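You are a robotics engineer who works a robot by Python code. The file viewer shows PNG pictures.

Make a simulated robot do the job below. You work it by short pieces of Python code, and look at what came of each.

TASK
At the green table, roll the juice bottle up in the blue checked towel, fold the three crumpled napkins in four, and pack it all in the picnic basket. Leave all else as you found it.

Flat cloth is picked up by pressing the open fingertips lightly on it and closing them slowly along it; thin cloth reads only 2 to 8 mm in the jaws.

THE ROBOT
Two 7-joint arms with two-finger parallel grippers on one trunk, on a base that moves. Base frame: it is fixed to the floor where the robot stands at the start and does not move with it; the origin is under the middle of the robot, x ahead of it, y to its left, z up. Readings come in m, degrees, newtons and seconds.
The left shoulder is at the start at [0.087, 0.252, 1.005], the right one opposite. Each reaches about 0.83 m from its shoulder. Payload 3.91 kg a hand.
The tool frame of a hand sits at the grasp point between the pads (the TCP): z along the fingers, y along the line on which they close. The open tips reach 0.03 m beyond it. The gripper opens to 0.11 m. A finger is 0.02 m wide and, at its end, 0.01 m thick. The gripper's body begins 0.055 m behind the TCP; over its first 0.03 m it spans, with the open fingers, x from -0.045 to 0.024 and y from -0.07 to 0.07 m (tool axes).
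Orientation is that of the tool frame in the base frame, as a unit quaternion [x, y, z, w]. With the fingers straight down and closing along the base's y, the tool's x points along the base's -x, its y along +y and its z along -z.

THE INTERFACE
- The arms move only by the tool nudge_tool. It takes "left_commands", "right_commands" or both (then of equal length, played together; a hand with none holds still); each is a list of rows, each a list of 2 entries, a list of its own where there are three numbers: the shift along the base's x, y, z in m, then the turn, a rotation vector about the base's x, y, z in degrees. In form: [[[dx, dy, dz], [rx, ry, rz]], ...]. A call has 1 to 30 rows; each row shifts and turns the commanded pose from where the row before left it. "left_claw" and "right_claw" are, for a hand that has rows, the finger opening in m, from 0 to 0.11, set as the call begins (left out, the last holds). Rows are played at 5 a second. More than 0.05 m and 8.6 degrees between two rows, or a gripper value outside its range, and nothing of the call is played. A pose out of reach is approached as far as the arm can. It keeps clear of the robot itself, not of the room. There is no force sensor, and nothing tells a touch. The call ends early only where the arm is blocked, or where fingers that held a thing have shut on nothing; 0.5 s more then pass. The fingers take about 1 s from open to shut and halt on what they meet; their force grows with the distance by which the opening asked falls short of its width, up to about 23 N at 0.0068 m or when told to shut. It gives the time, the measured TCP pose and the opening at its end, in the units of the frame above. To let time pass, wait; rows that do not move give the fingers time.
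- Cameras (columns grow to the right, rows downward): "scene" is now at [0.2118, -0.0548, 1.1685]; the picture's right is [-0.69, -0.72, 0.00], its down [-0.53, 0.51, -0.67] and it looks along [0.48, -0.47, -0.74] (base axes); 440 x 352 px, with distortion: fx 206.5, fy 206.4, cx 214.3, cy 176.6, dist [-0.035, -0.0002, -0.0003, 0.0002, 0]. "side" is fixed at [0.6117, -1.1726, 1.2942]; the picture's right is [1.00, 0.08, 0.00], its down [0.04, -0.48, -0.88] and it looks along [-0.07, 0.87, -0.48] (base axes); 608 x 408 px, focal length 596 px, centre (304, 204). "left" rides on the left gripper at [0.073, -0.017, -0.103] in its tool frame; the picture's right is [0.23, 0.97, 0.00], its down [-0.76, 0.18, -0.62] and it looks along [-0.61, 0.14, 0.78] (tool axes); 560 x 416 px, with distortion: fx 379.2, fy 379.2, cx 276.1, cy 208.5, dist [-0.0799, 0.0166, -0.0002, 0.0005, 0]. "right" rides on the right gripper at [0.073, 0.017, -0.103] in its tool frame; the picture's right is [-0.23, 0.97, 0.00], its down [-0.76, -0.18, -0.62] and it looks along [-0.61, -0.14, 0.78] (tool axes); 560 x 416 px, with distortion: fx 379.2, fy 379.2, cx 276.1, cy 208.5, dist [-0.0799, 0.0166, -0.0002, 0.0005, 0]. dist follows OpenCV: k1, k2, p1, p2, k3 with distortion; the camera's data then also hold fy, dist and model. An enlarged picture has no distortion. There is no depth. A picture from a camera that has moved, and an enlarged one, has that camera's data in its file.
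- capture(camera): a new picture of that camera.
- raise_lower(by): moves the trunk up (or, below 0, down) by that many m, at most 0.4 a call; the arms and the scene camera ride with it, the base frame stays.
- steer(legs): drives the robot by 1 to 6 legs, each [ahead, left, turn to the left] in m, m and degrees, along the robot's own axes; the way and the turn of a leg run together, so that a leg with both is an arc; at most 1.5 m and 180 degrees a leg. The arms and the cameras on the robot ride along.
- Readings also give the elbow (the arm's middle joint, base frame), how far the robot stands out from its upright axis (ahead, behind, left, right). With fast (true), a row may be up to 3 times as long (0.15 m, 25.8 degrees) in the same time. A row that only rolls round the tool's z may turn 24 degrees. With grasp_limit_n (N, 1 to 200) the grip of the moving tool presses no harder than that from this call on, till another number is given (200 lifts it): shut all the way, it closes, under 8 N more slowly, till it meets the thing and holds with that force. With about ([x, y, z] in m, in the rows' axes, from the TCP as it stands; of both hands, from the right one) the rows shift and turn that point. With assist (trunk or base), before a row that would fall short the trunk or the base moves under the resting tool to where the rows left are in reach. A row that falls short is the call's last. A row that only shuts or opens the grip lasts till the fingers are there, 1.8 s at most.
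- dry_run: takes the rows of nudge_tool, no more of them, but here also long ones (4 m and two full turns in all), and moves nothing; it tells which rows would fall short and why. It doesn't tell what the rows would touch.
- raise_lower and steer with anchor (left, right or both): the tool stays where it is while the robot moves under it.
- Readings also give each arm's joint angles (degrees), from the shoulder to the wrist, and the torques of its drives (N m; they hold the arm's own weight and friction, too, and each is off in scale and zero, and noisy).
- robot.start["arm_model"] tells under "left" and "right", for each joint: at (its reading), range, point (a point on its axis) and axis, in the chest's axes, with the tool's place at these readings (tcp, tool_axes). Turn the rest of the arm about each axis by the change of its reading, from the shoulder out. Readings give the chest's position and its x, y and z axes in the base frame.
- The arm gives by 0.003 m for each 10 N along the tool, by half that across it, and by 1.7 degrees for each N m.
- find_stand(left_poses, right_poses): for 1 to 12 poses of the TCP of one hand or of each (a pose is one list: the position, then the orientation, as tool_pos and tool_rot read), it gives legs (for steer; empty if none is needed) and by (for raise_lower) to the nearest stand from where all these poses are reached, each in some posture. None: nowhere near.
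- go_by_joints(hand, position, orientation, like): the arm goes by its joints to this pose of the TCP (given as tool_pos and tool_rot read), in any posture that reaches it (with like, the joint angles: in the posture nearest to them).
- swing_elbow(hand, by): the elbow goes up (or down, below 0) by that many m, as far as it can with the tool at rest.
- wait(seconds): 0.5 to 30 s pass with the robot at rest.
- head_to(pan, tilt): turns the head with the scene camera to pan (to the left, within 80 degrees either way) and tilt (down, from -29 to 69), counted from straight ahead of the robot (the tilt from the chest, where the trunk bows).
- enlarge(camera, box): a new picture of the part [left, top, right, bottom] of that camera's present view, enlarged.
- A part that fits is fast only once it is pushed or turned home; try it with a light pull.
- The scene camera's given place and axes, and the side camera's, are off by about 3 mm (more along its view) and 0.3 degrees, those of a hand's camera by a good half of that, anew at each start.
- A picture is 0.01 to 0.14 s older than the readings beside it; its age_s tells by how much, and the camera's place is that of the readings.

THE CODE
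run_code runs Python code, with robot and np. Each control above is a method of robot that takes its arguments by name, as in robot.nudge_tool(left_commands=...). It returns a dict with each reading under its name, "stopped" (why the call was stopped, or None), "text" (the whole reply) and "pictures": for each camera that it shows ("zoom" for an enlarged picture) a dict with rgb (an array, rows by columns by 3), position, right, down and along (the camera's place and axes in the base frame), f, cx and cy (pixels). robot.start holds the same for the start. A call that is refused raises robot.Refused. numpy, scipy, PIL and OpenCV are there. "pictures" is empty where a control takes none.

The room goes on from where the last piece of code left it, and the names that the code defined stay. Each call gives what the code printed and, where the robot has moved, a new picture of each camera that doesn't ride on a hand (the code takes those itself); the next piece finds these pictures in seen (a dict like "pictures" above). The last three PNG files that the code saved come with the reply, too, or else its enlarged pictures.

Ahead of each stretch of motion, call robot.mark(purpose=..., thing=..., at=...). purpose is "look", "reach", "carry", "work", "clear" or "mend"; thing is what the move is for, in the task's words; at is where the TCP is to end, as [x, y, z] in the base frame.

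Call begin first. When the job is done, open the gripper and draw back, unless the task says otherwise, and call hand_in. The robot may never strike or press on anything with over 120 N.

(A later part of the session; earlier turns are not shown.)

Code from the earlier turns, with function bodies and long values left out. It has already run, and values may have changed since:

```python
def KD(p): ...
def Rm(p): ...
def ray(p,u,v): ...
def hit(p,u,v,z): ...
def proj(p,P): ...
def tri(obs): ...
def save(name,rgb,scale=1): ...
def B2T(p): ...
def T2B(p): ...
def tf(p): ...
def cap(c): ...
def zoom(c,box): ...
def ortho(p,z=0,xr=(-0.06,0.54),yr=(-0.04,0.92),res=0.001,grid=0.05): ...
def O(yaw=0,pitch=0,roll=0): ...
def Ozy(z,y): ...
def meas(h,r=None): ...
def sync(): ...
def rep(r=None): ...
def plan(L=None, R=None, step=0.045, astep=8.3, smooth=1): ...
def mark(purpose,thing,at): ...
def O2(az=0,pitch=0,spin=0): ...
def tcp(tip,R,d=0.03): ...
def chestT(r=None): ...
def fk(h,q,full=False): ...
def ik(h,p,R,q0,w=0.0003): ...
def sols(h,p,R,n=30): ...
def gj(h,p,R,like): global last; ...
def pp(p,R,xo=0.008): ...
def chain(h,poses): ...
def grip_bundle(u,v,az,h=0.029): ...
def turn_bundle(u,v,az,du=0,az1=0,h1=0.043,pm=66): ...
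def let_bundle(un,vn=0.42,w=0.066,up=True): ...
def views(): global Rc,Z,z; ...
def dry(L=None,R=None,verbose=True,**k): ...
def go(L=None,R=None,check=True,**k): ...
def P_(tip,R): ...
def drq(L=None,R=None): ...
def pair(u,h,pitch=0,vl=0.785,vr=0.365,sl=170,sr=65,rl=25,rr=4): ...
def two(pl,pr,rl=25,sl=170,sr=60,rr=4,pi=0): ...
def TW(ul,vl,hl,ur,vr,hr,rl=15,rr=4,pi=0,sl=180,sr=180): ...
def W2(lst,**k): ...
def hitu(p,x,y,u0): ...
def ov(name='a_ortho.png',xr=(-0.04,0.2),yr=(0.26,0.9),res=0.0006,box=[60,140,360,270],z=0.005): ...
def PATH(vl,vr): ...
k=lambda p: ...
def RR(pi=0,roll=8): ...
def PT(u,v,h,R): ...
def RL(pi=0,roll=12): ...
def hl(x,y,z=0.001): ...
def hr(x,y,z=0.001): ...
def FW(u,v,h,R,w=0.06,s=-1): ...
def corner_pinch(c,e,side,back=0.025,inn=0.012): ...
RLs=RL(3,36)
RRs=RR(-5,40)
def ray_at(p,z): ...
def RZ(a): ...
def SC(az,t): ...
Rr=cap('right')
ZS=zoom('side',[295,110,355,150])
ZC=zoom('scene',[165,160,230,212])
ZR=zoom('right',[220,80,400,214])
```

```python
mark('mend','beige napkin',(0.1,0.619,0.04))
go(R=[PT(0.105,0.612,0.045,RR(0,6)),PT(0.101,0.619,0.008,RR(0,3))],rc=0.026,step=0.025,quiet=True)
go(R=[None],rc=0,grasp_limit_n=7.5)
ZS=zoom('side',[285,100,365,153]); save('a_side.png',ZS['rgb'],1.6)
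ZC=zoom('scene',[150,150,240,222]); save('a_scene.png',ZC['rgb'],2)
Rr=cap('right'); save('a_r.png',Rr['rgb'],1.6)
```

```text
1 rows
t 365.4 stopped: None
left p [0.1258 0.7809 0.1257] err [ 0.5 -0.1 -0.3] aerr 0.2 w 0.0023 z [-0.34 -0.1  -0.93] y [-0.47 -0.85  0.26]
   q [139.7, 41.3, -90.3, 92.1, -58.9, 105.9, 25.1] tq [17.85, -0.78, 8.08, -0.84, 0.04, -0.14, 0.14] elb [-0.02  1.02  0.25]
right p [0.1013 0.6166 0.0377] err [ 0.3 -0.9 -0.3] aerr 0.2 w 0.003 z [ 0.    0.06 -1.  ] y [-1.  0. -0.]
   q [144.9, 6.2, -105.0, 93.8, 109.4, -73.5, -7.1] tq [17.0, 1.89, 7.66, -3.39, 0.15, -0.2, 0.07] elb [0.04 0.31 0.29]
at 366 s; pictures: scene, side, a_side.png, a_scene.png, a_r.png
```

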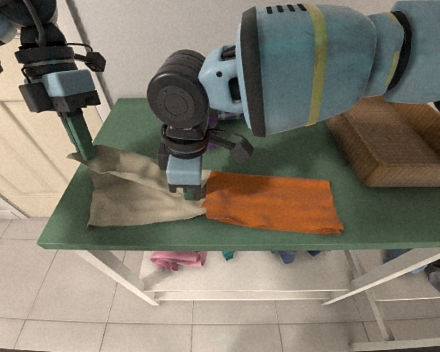

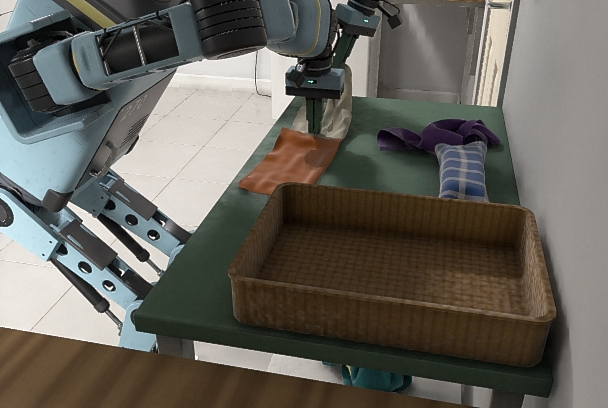

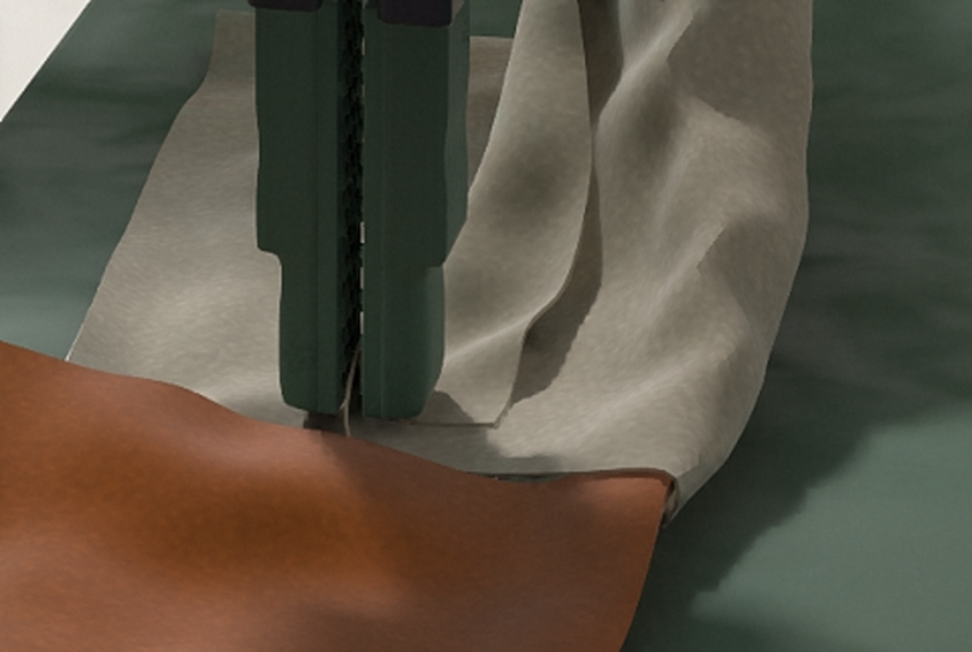

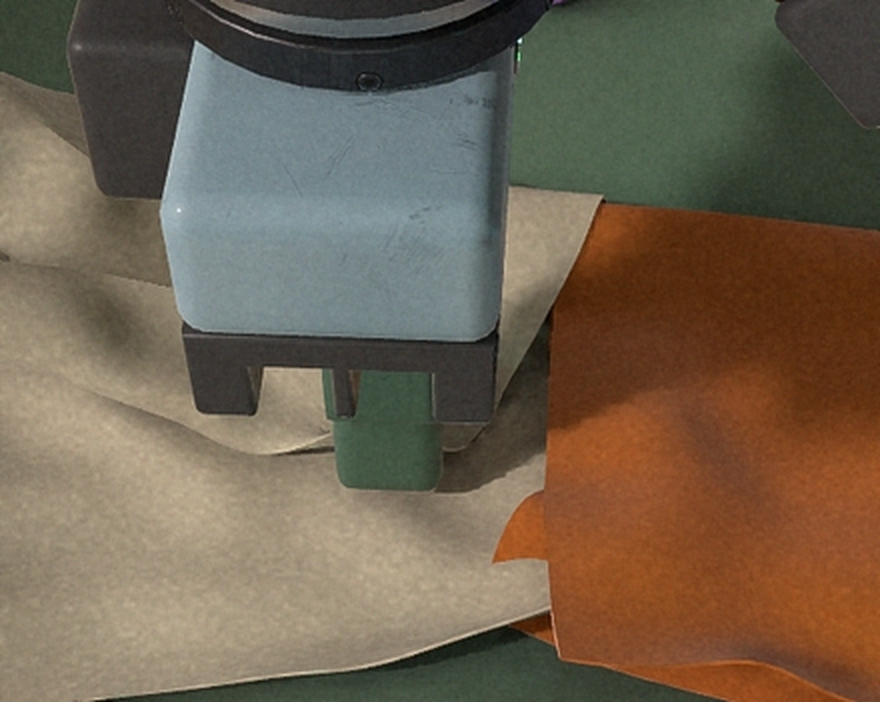

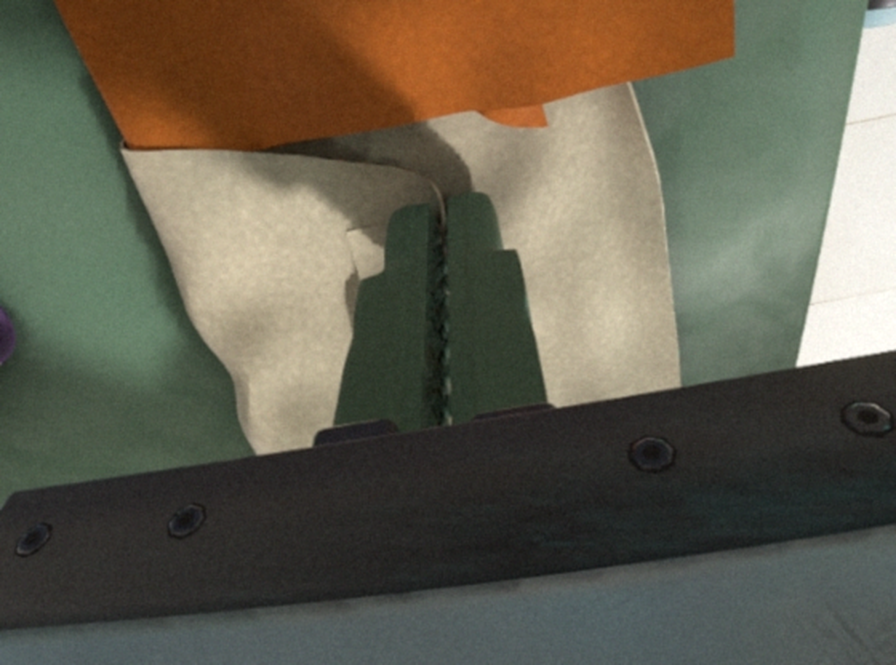

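```python
mark('mend','beige napkin',(0.08,0.67,0.04))
go(L=[PT(0.105,0.773,0.082,O(150,-18,-6)),PT(0.072,0.764,0.048,O(151,-10,-4)),PT(0.052,0.761,0.012,O(152,0,-2))],
   R=[PT(0.115,0.605,0.045,RR(0,8)),PT(0.118,0.576,0.048,RR(0,14)),PT(0.108,0.573,0.024,RR(0,14))],grasp_limit_n=20,step=0.015)
ov(xr=(-0.05,0.25),box=[60,140,360,290])
ZS=zoom('side',[245,70,385,170]); save('a_side.png',ZS['rgb'],1.6)
Ll=cap('left'); Rr=cap('right'); save('a_r.png',np.hstack([Ll['rgb'],Rr['rgb']]),1.2)
```

```text
10 rows
t 368.0 stopped: None
left p [0.0528 0.7622 0.0419] err [ 0.8  0.1 -0.1] aerr 0.3 w 0.0023 z [-0.   -0.04 -1.  ] y [-0.47 -0.88  0.03]
   q [137.6, 50.6, -94.9, 126.5, -80.5, 87.0, 47.7] tq [13.39, -0.04, 7.6, -0.76, -0.18, -0.17, 0.04] elb [-0.05  1.06  0.23]
right p [0.1078 0.5651 0.0533] err [-0.2 -0.7  0.2] aerr 0.4 w 0.0018 z [ 0.    0.25 -0.97] y [-1.  0. -0.]
   q [143.5, 21.3, -102.3, 104.1, 107.7, -66.7, -10.8] tq [16.23, 0.29, 7.95, -3.13, 0.07, 0.09, 0.03] elb [0.02 0.22 0.28]
at 368 s; pictures: scene, side, a_ortho.png, a_side.png, a_r.png
```

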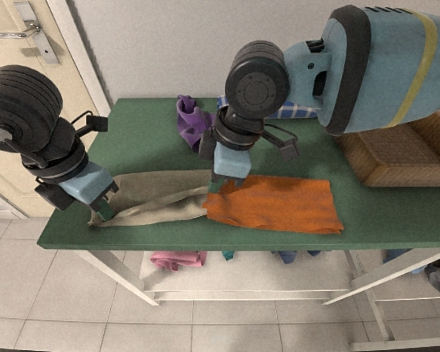

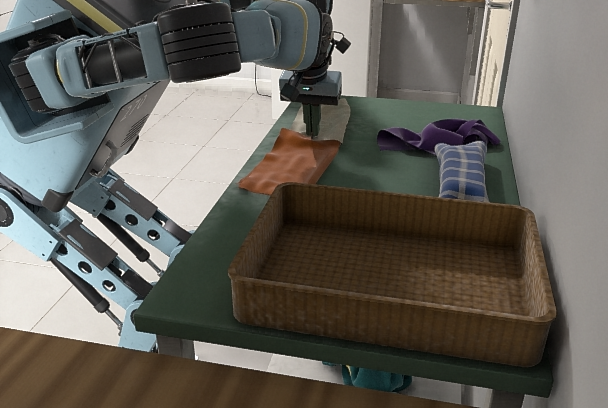

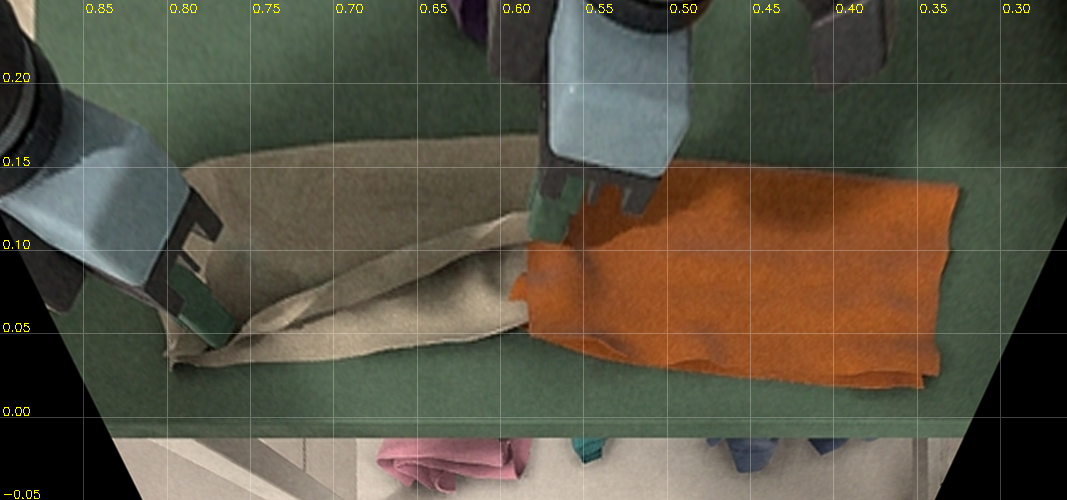

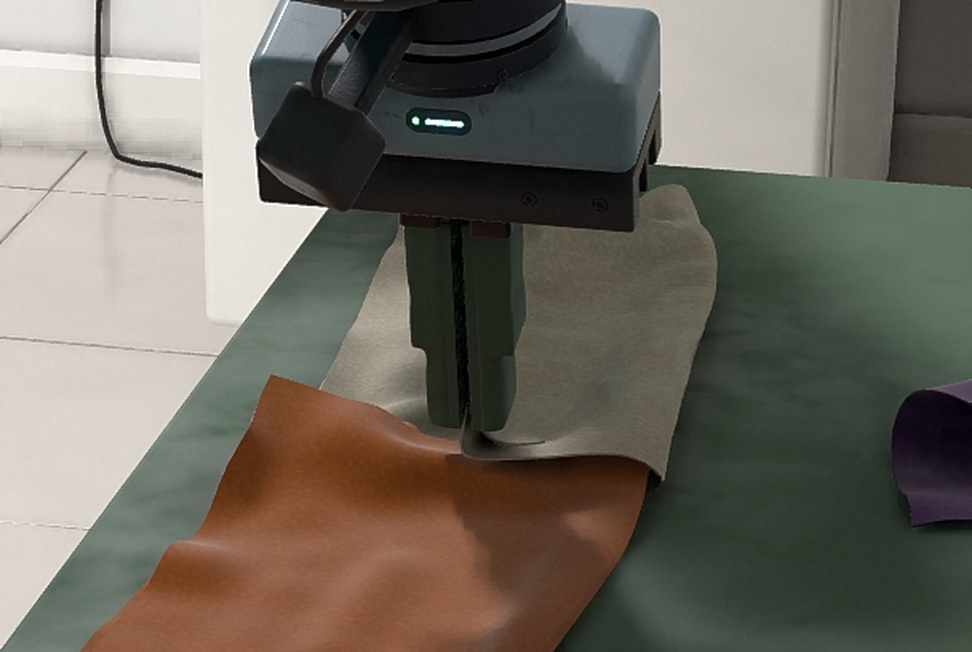

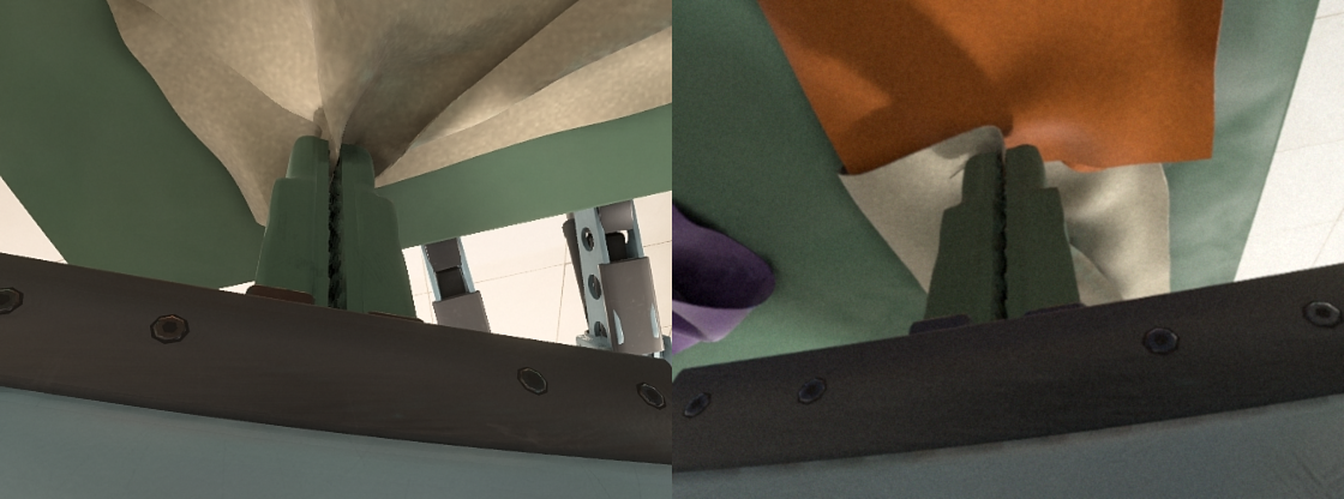

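```python
go(L=[None],R=[None],lc=0.02,rc=0.025,quiet=True)
go(L=[PT(0.048,0.765,0.045,O(150,0,-4)),PT(0.09,0.69,0.07,O(100,0,-25))],R=[PT(0.106,0.568,0.055,RR(0,16)),PT(0.145,0.57,0.07,RR(-3,30))],step=0.03)
ZC=zoom('scene',[70,150,240,260]); im=ortho(ZC,z=0.01,xr=(0.0,0.2),yr=(0.52,0.84),res=0.0003,grid=0.02); save('a_o.png',im,1)
ZS=zoom('side',[265,80,365,160]); save('a_side.png',ZS['rgb'],1.6)
Ll=cap('left'); Rr=cap('right'); save('a_r.png',np.hstack([Ll['rgb'],Rr['rgb']]),1.2)
```

```text
9 rows
t 370.8 stopped: None
left p [0.0905 0.7033 0.0976] err [0.5 0.6 0.4] aerr 0.3 w 0.0202 z [-0.   -0.43 -0.9 ] y [-0.98 -0.16  0.08]
   q [131.8, 49.6, -81.8, 117.5, -71.2, 76.0, -11.2] tq [14.77, 0.2, 8.27, -0.4, -0.26, -0.67, 0.16] elb [-0.05  1.06  0.21]
right p [0.1463 0.5542 0.0957] err [-0.2 -0.9 -0.2] aerr 0.3 w 0.0248 z [-0.05  0.5  -0.87] y [-1.   -0.02  0.04]
   q [138.9, 28.8, -94.5, 98.0, 116.3, -63.6, -25.1] tq [17.54, 0.05, 8.7, -2.08, 0.16, 0.49, 0.11] elb [0.02 0.18 0.25]
at 371 s; pictures: scene, side, a_o.png, a_side.png, a_r.png
```

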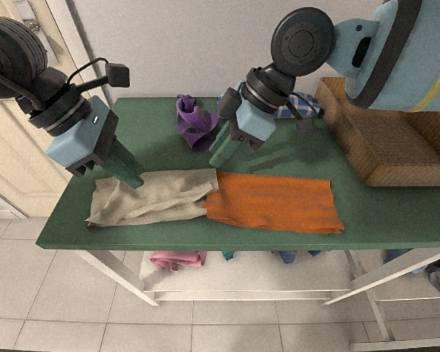

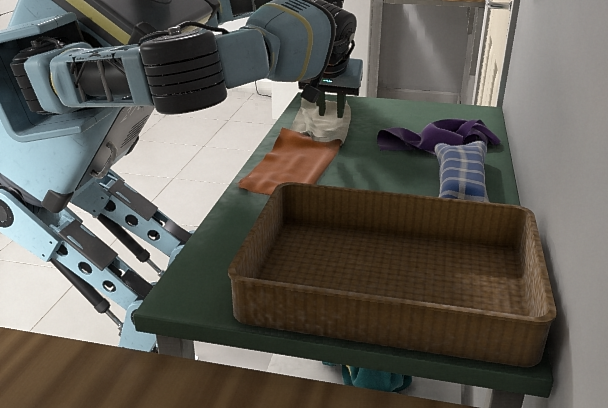

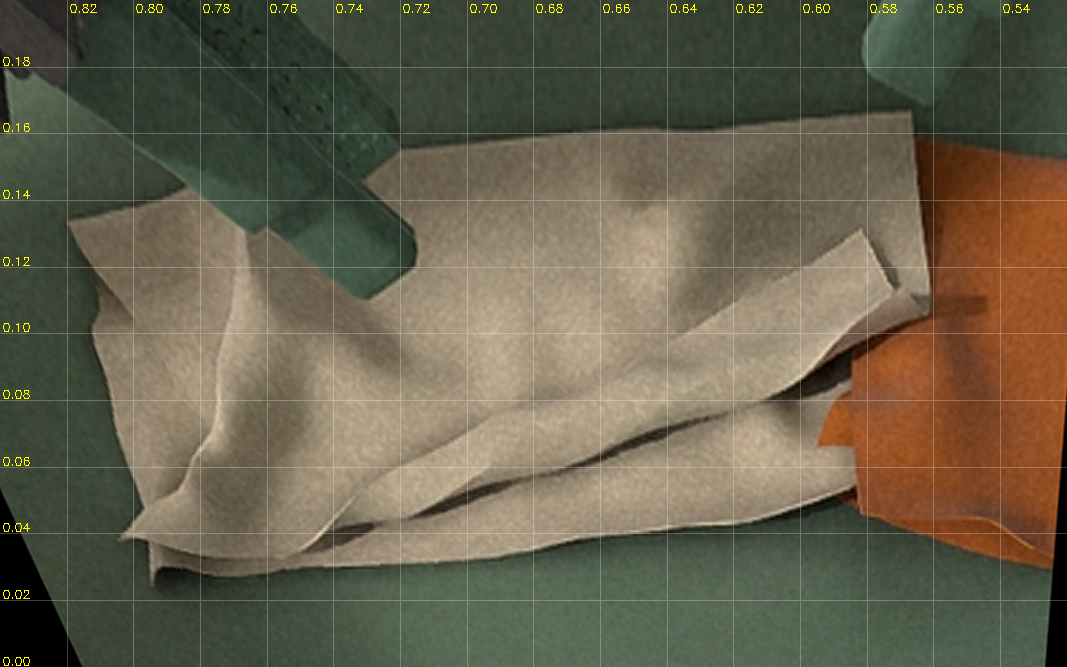

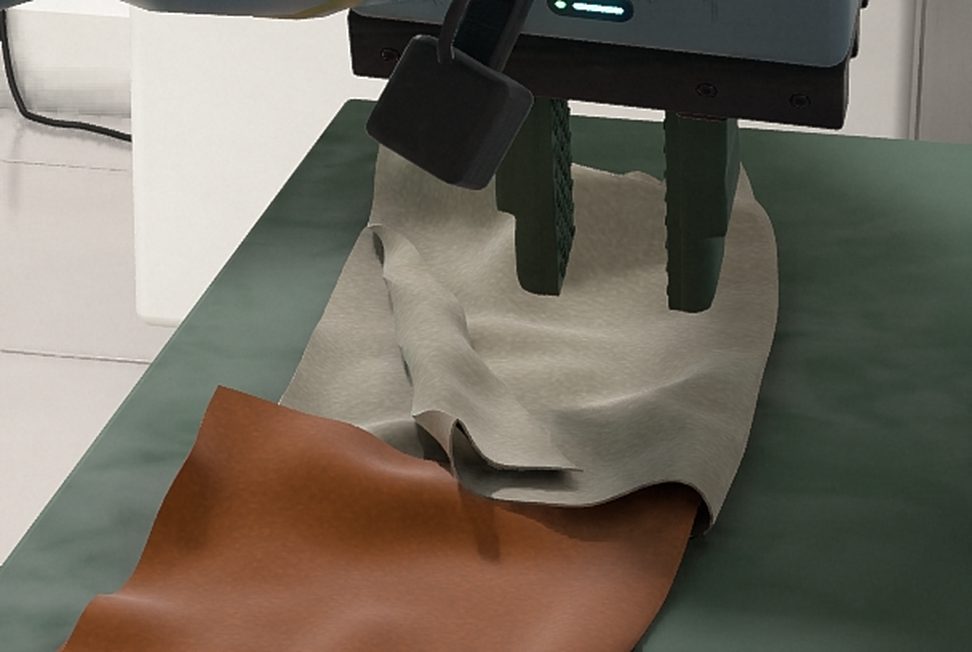

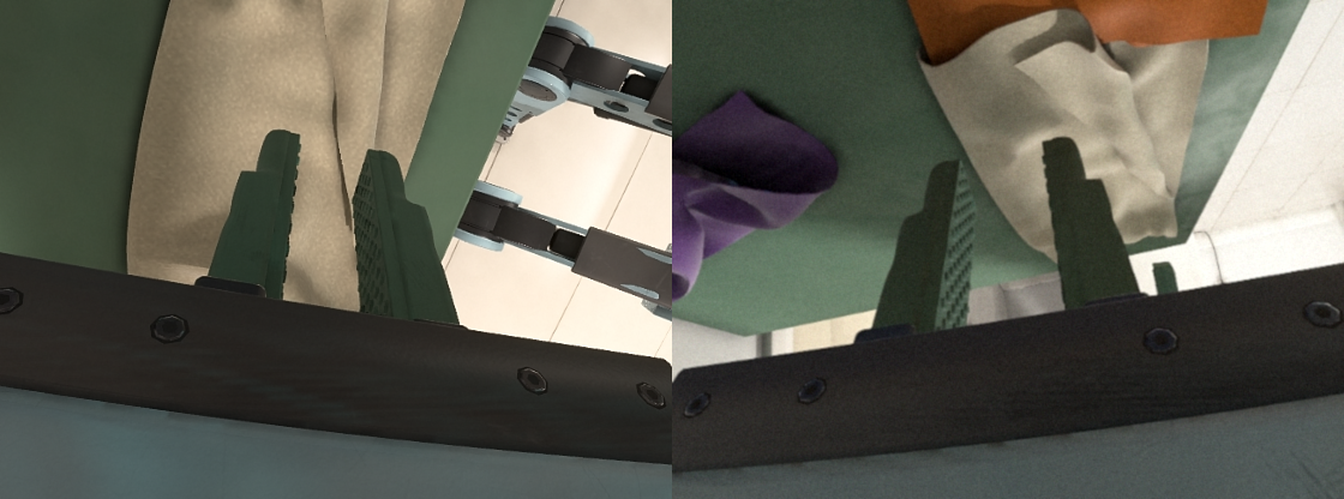

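```python
mark('mend','beige napkin',(0.12,0.6,0.03))
Lw=[PT(0.112,0.625,0.05,RLs),PT(0.118,0.601,0.028,RLs),PT(0.118,0.599,0.018,RLs),PT(0.118,0.599,0.0068,RLs)]
Rw=[PT(0.152,0.595,0.05,RRs),PT(0.155,0.606,0.028,RRs),PT(0.155,0.608,0.016,RRs),PT(0.155,0.608,0.0055,RRs)]
go(L=Lw,R=Rw,lc=0.0,rc=0.0,step=0.015,grasp_limit_n=20)
Ll=cap('left'); Rr=cap('right'); im1=np.hstack([Ll['rgb'],Rr['rgb']])
go(L=[PT(0.085,0.597,0.0074,RLs)],step=0.007)
Ll=cap('left'); Rr=cap('right'); save('a_r.png',np.vstack([im1,np.hstack([Ll['rgb'],Rr['rgb']])]),1.2)
ZC=zoom('scene',[120,150,250,250]); save('a_scene.png',ZC['rgb'],2)
```

```text
10 rows
t 373.1 stopped: None
left p [0.1171 0.6165 0.0331] err [ 0.6 -0.1  2.1] aerr 0.4 w 0.0 z [ 0.05 -0.59 -0.8 ] y [-1.   -0.03 -0.04]
   q [120.9, 40.3, -84.2, 113.8, -84.0, 58.4, -17.5] tq [14.41, 0.55, 7.22, 1.66, -0.26, -0.53, 0.21] elb [-0.01  1.01  0.17]
right p [0.1573 0.5885 0.0322] err [-0.3 -0.3  3.8] aerr 0.7 w 0.0 z [-0.08  0.65 -0.76] y [-1.   -0.06  0.06]
   q [127.5, 26.9, -94.1, 94.6, 115.3, -52.5, -33.1] tq [14.44, -0.07, 5.44, -0.96, -0.08, -0.35, 0.06] elb [0.03 0.19 0.19]
5 rows
t 374.6 stopped: None
left p [0.0844 0.6155 0.0331] err [1.  0.9 1.5] aerr 0.5 w 0.0 z [ 0.05 -0.59 -0.8 ] y [-1.   -0.04 -0.04]
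   q [121.9, 42.2, -85.7, 120.9, -86.8, 56.8, -11.4] tq [14.48, 0.58, 7.37, 1.41, 0.02, -0.39, 0.16] elb [-0.02  1.02  0.17]
right p [0.1574 0.5885 0.0322] err [-0.2 -0.3  3.8] aerr 0.8 w 0.0 z [-0.08  0.65 -0.76] y [-1.   -0.06  0.06]
   q [127.4, 26.9, -94.0, 94.6, 115.3, -52.4, -33.1] tq [14.73, 0.11, 5.32, -1.02, -0.18, -0.3, 0.09] elb [0.03 0.19 0.19]
at 375 s; pictures: scene, side, a_r.png, a_scene.png
```

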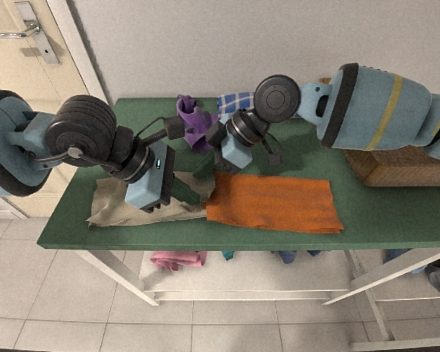

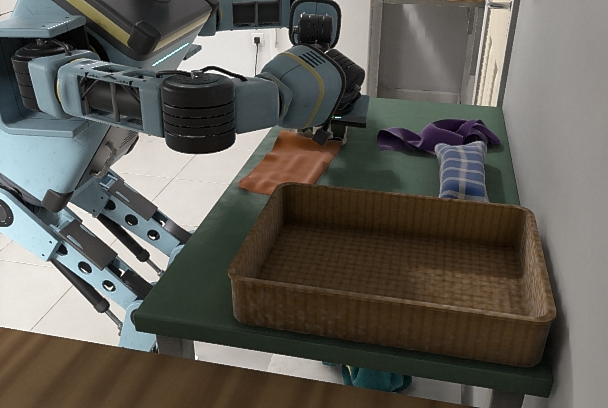

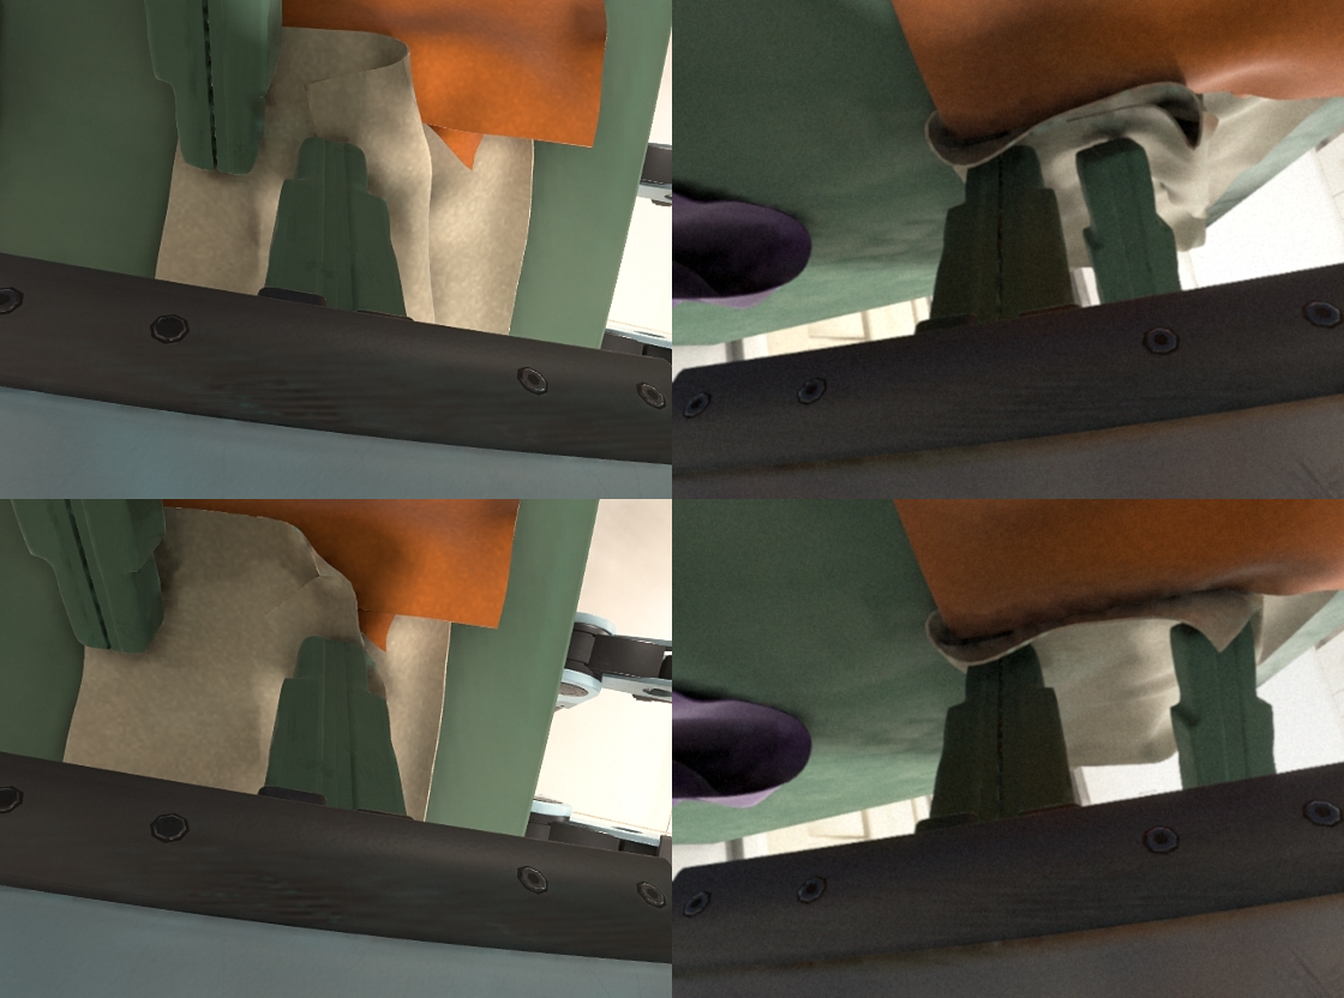

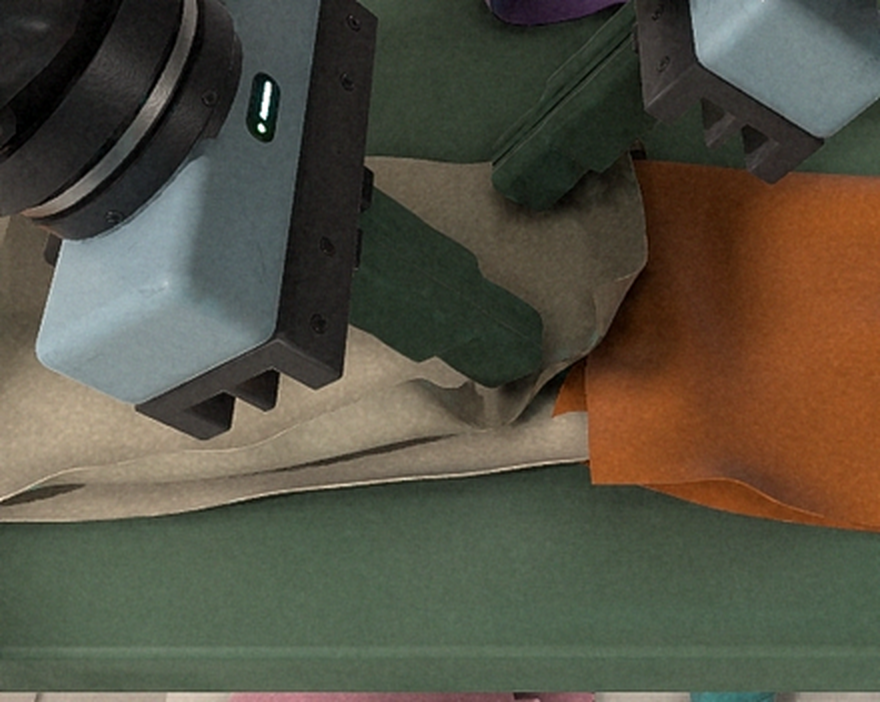

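```python
go(L=[PT(0.06,0.596,0.0078,RLs),PT(0.04,0.596,0.0085,RLs)],step=0.007)
Ll=cap('left'); Rr=cap('right'); save('a_r.png',np.hstack([Ll['rgb'],Rr['rgb']]),1.2)
ZC=zoom('scene',[80,150,250,270]); save('a_scene.png',ZC['rgb'],2)
```

```text
7 rows
t 376.4 stopped: None
left p [0.0392 0.6141 0.0331] err [0.7 0.5 0.4] aerr 0.4 w 0.0 z [ 0.05 -0.59 -0.81] y [-1.   -0.04 -0.04]
   q [121.8, 43.9, -85.7, 130.0, -91.7, 56.6, -2.6] tq [13.48, 1.24, 7.54, 1.59, 0.08, -0.37, 0.11] elb [-0.02  1.03  0.17]
right p [0.1574 0.5885 0.0322] err [-0.2 -0.3  3.8] aerr 0.8 w 0.0 z [-0.08  0.65 -0.76] y [-1.   -0.06  0.06]
   q [127.4, 26.9, -94.0, 94.6, 115.3, -52.4, -33.1] tq [14.72, -0.16, 5.64, -1.0, -0.22, -0.27, 0.09] elb [0.03 0.19 0.19]
at 376 s; pictures: scene, side, a_r.png, a_scene.png
```

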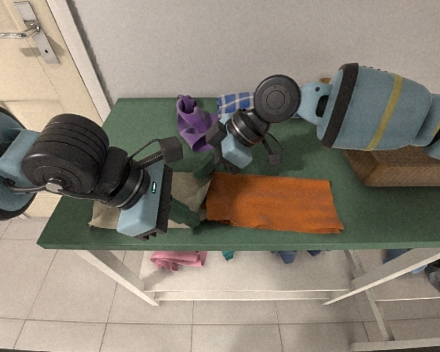

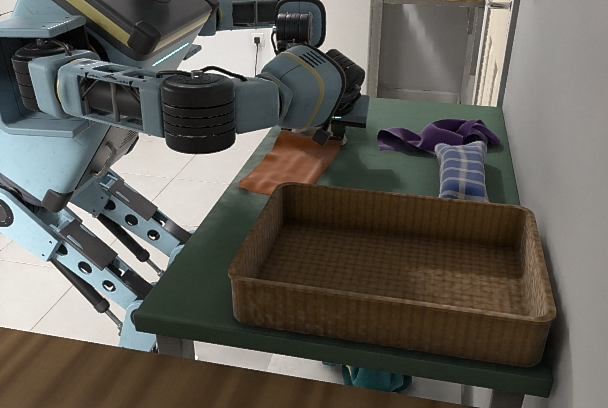

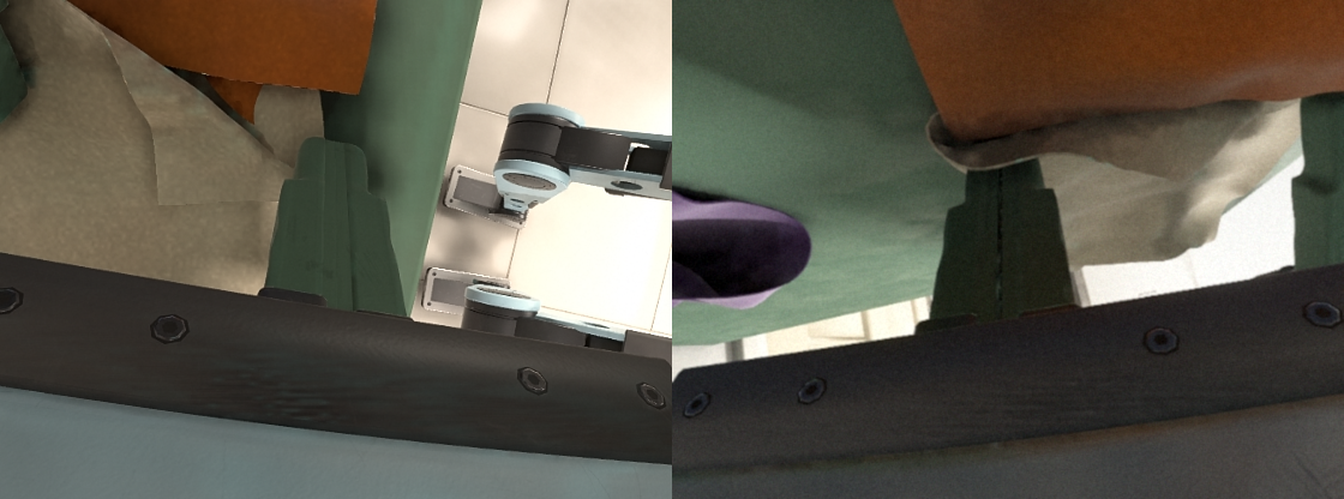

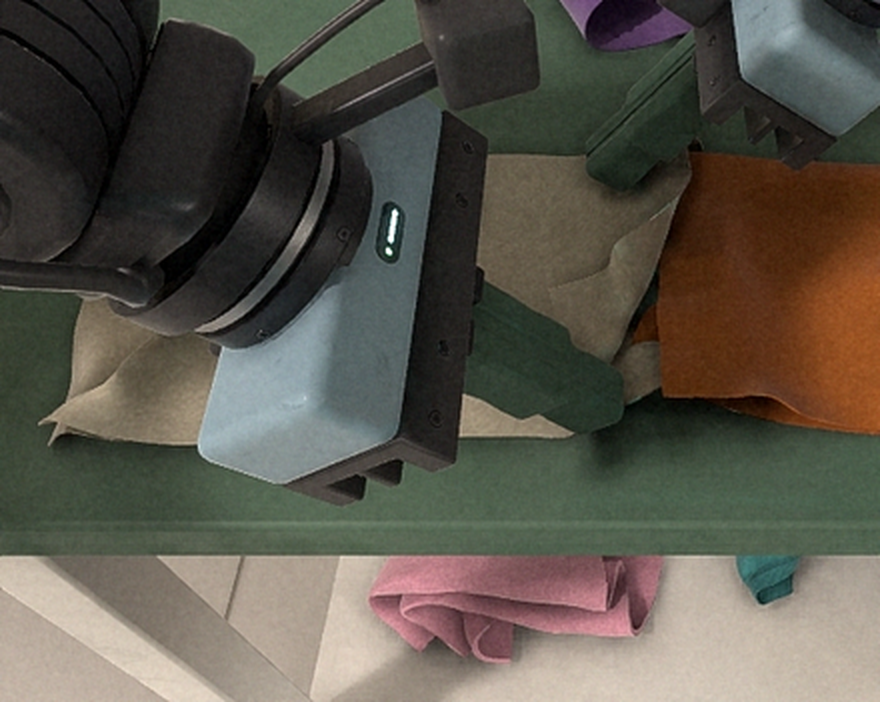

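```python
go(L=[PT(0.036,0.603,0.028,RLs),PT(0.075,0.675,0.05,RL(0,34))],R=[PT(0.156,0.60,0.028,RRs),PT(0.12,0.585,0.055,RR(0,32))],step=0.025)
ZC=zoom('scene',[70,150,240,260]); im=ortho(ZC,z=0.01,xr=(0.0,0.2),yr=(0.52,0.84),res=0.0003,grid=0.02); save('a_o.png',im,1)
ZS=zoom('side',[265,90,365,160]); save('a_side.png',ZS['rgb'],1.6)
Ll=cap('left'); Rr=cap('right'); save('a_r.png',np.hstack([Ll['rgb'],Rr['rgb']]),1.2)
```

```text
5 rows
t 377.9 stopped: None
left p [0.076  0.6926 0.0755] err [1.  0.8 0.6] aerr 0.6 w 0.0 z [-0.   -0.57 -0.82] y [-1.   -0.    0.01]
   q [125.0, 53.8, -80.4, 122.3, -72.2, 65.9, -23.0] tq [13.79, 1.06, 7.9, 0.39, -0.07, -0.67, 0.07] elb [-0.06  1.07  0.19]
right p [0.1197 0.5682 0.0803] err [-0.3 -0.9 -0.1] aerr 0.4 w 0.0 z [ 0.    0.53 -0.85] y [-1.    0.01  0.  ]
   q [139.3, 30.0, -97.0, 106.5, 110.5, -55.5, -17.3] tq [16.09, -0.23, 9.01, -2.64, 0.26, 0.38, 0.01] elb [0.01 0.18 0.25]
at 378 s; pictures: scene, side, a_o.png, a_side.png, a_r.png
```

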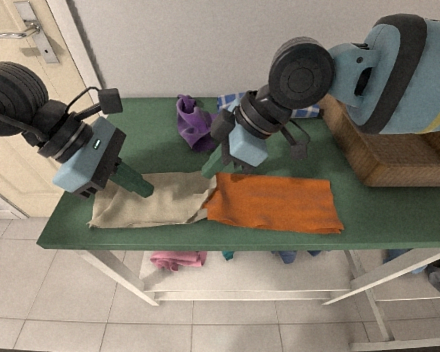

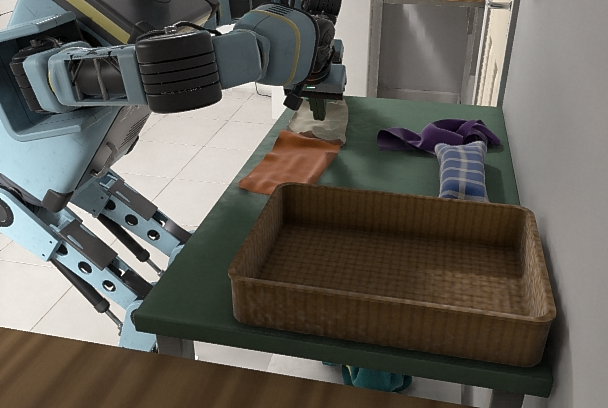

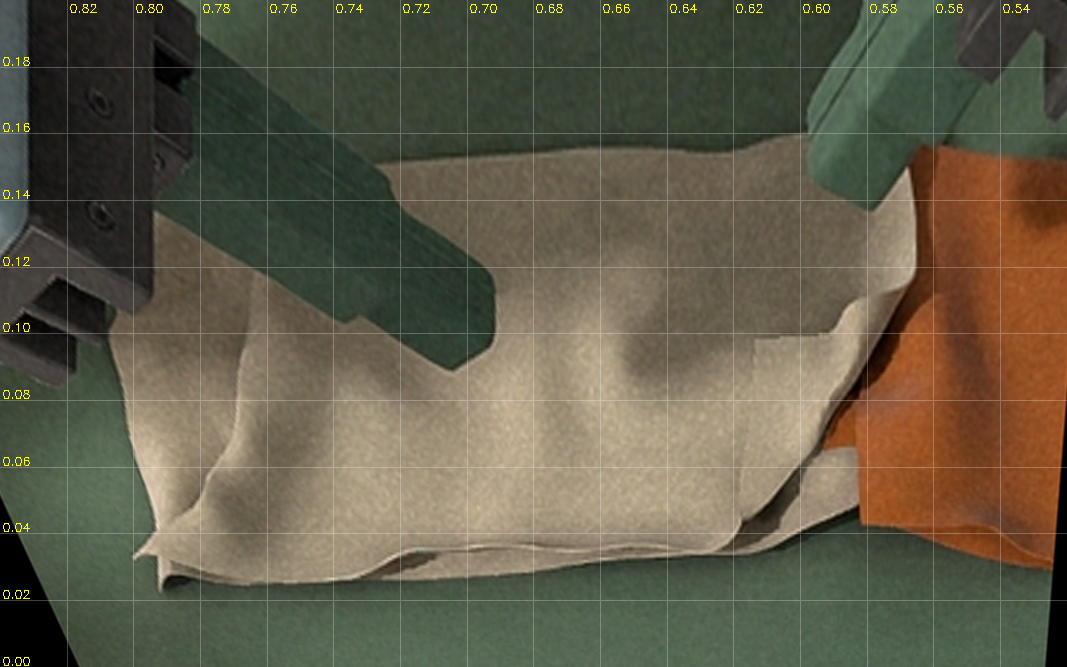

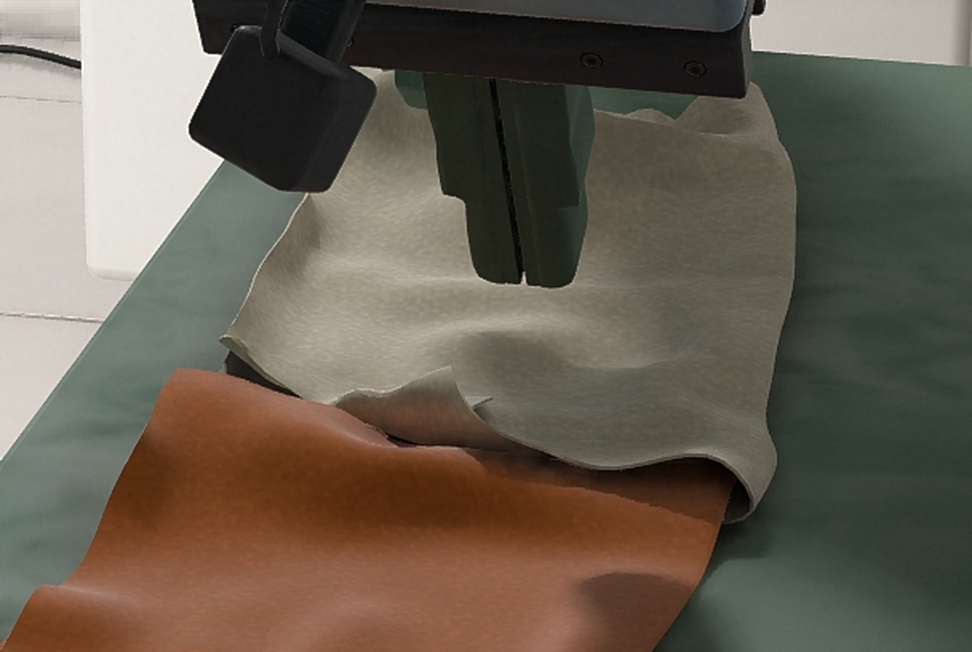

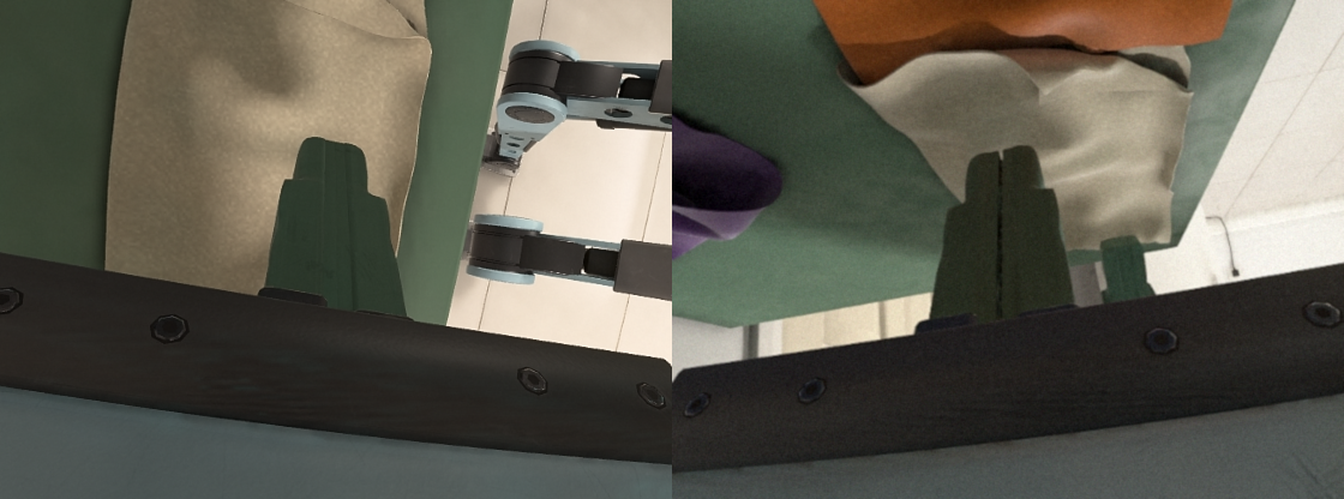

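```python
mark('mend','beige napkin',(0.06,0.55,0.04))
RRt=RR(0,36); RLt=RL(0,36)
Lw=[PT(0.124,0.642,0.028,RLt),PT(0.124,0.64,0.015,RLt),PT(0.124,0.64,0.0045,RLt)]
Rw=[PT(0.097,0.606,0.034,RRt),PT(0.096,0.610,0.02,RRt),PT(0.096,0.610,0.0092,RRt)]
go(L=Lw,R=Rw,step=0.015)
go(R=[PT(0.078,0.584,0.0105,RRt),PT(0.062,0.562,0.014,RRt),PT(0.052,0.548,0.021,RRt)],step=0.007)
ZC=zoom('scene',[130,150,270,260]); save('a_scene.png',ZC['rgb'],2)
Ll=cap('left'); Rr=cap('right'); save('a_r.png',np.hstack([Ll['rgb'],Rr['rgb']]),1.2)
```

```text
7 rows
t 379.7 stopped: None
left p [0.1247 0.6577 0.0326] err [0.7 0.  3.8] aerr 0.5 w 0.0 z [ 0.   -0.59 -0.8 ] y [-1. -0. -0.]
   q [120.4, 45.5, -83.6, 111.6, -76.2, 60.8, -28.0] tq [13.07, 1.71, 5.69, 1.4, -0.3, -0.12, 0.09] elb [-0.03  1.04  0.17]
right p [0.0955 0.5916 0.0342] err [-0.5 -0.7  0.7] aerr 0.4 w 0.0 z [ 0.01  0.59 -0.81] y [-1.    0.01 -0.  ]
   q [135.4, 28.7, -100.9, 111.5, 102.4, -45.6, -11.2] tq [15.8, 0.32, 8.03, -1.32, 0.19, 0.33, 0.05] elb [0.02 0.18 0.23]
12 rows
t 382.5 stopped: None
left p [0.1247 0.6576 0.0326] err [ 0.7 -0.1  3.8] aerr 0.6 w 0.0 z [ 0.  -0.6 -0.8] y [-1. -0. -0.]
   q [120.3, 45.6, -83.5, 111.6, -76.1, 60.8, -28.0] tq [12.86, 1.38, 5.02, 1.45, -0.38, -0.05, -0.01] elb [-0.03  1.04  0.17]
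right p [0.0518 0.5298 0.0457] err [-0.2 -0.5  0.4] aerr 0.5 w 0.0 z [ 0.01  0.59 -0.81] y [-1.    0.01 -0.01]
   q [138.3, 41.3, -101.5, 125.4, 101.4, -46.5, -9.4] tq [13.58, -0.9, 8.21, -1.89, 0.18, 0.47, 0.03] elb [-0.02  0.12  0.24]
at 382 s; pictures: scene, side, a_scene.png, a_r.png
```

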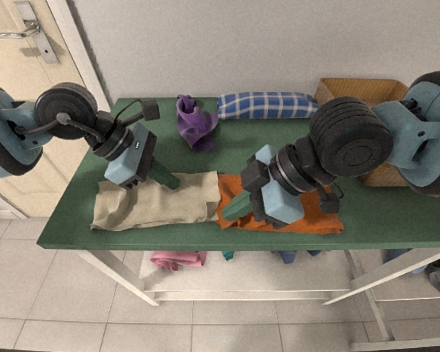

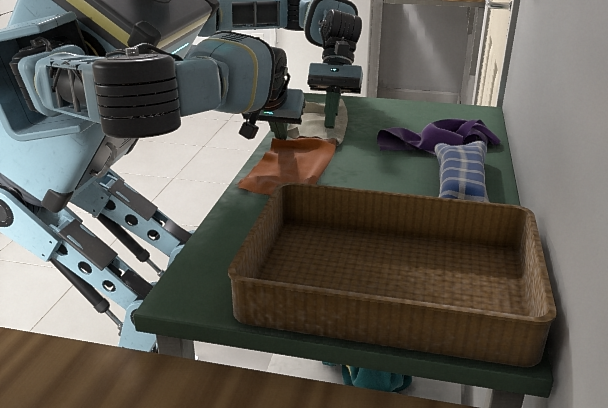

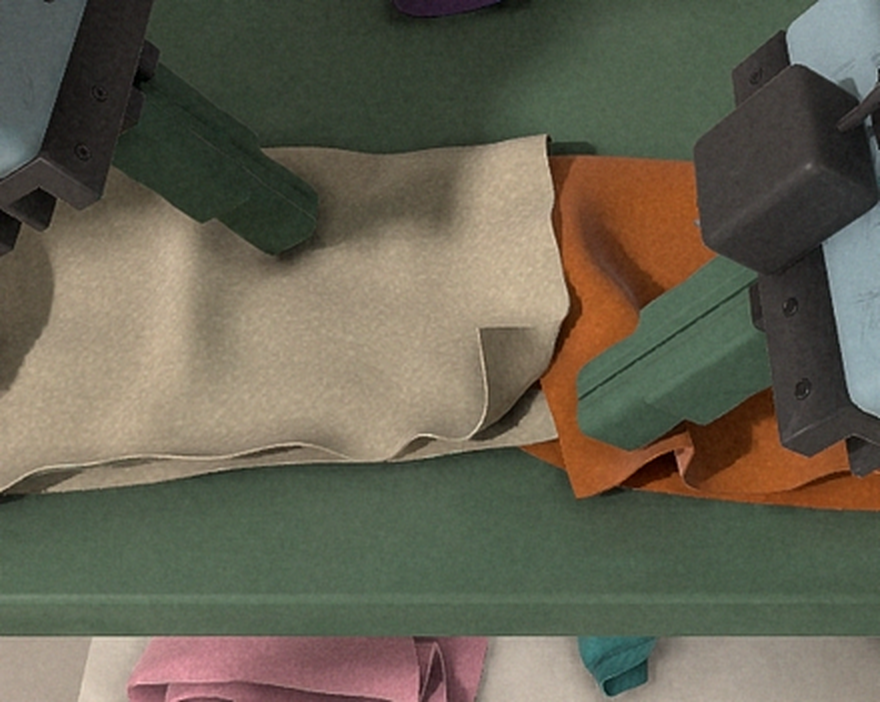

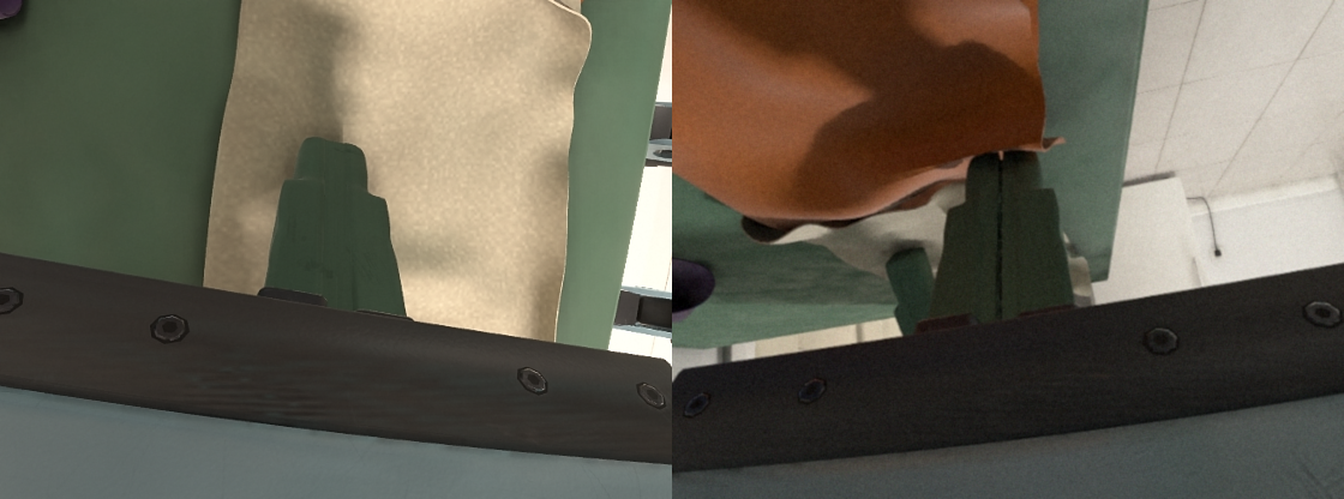

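```python
mark('clear','beige napkin',(0.1,0.8,0.1))
go(L=[PT(0.124,0.65,0.03,RLt),PT(0.10,0.80,0.07,RL(0,50))],R=[PT(0.052,0.545,0.045,RRt),PT(0.06,0.36,0.12,RR(0,25)),PT(0.06,0.20,0.17,RR(0,15))],lc=0.046,step=0.04)
ov(xr=(-0.02,0.2),yr=(0.3,0.86),res=0.0005,box=[60,140,360,270],z=0.008)
Ll=cap('left'); save('a_r.png',Ll['rgb'],1.6)
ZS=zoom('side',[225,80,385,200]); save('a_side.png',ZS['rgb'],1.6)
def RO(r,az=0,pi=0): return RZ(az)*O(90,pi,r)
for r in (20,30,40):
    print('beige',r,dry([PT(0.09,0.79,0.008,RO(-58)),PT(0.10,0.70,0.11,RO(r*0.5)),PT(0.115,0.60,0.04,RO(r))],None))
for r in (0,10,20):
    print('orange',r,dry([PT(0.1,0.5,0.1,RO(0)),PT(0.088,0.34,0.003,RO(r)),PT(0.10,0.45,0.11,RO(-60)),PT(0.108,0.55,0.045,RO(-72))],None))
```

```text
6 rows
t 384.1 stopped: None
left p [0.1005 0.823  0.0903] err [0.5 0.  1. ] aerr 0.3 w 0.0462 z [-0.   -0.77 -0.64] y [-1.  0. -0.]
   q [113.0, 73.0, -70.7, 111.4, -49.7, 68.0, -57.7] tq [13.02, 2.91, 8.46, 1.31, 0.32, -0.51, 0.2] elb [-0.16  1.13  0.17]
right p [0.06   0.3456 0.1472] err [-0.  -1.7  0. ] aerr 0.4 w 0.0 z [ 0.    0.43 -0.9 ] y [-1.  0. -0.]
   q [150.8, 65.0, -94.7, 120.6, 122.2, -78.8, -33.1] tq [11.44, -4.2, 7.9, -3.0, 0.32, 0.36, 0.03] elb [-0.13  0.03  0.26]
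every row is in reach
beige 20 True
every row is in reach
beige 30 True
every row is in reach
beige 40 True
left hand would fall short: row 11, 12, 13 (row 11: the arm would meet the robot's body; short by 0.035 m and 0.0 degrees; another posture of the arm reaches the last pose; with assist the robot looks for a place from which the rows are in reach)
orange 0 False
left hand would fall short: row 10, 11, 12, 13 (row 10: the arm would meet the robot's body; short by 0.014 m and 1.0 degrees; another posture of the arm reaches the last pose; with assist the robot looks for a place from which the rows are in reach)
orange 10 False
left hand would fall short: row 10, 11, 12, 13 (row 10: the arm would meet the robot's body; short by 0.026 m and 3.0 degrees; another posture of the arm reaches the last pose; with assist the robot looks for a place from which the rows are in reach)
orange 20 False
at 384 s; pictures: scene, side, a_ortho.png, a_r.png, a_side.png
```

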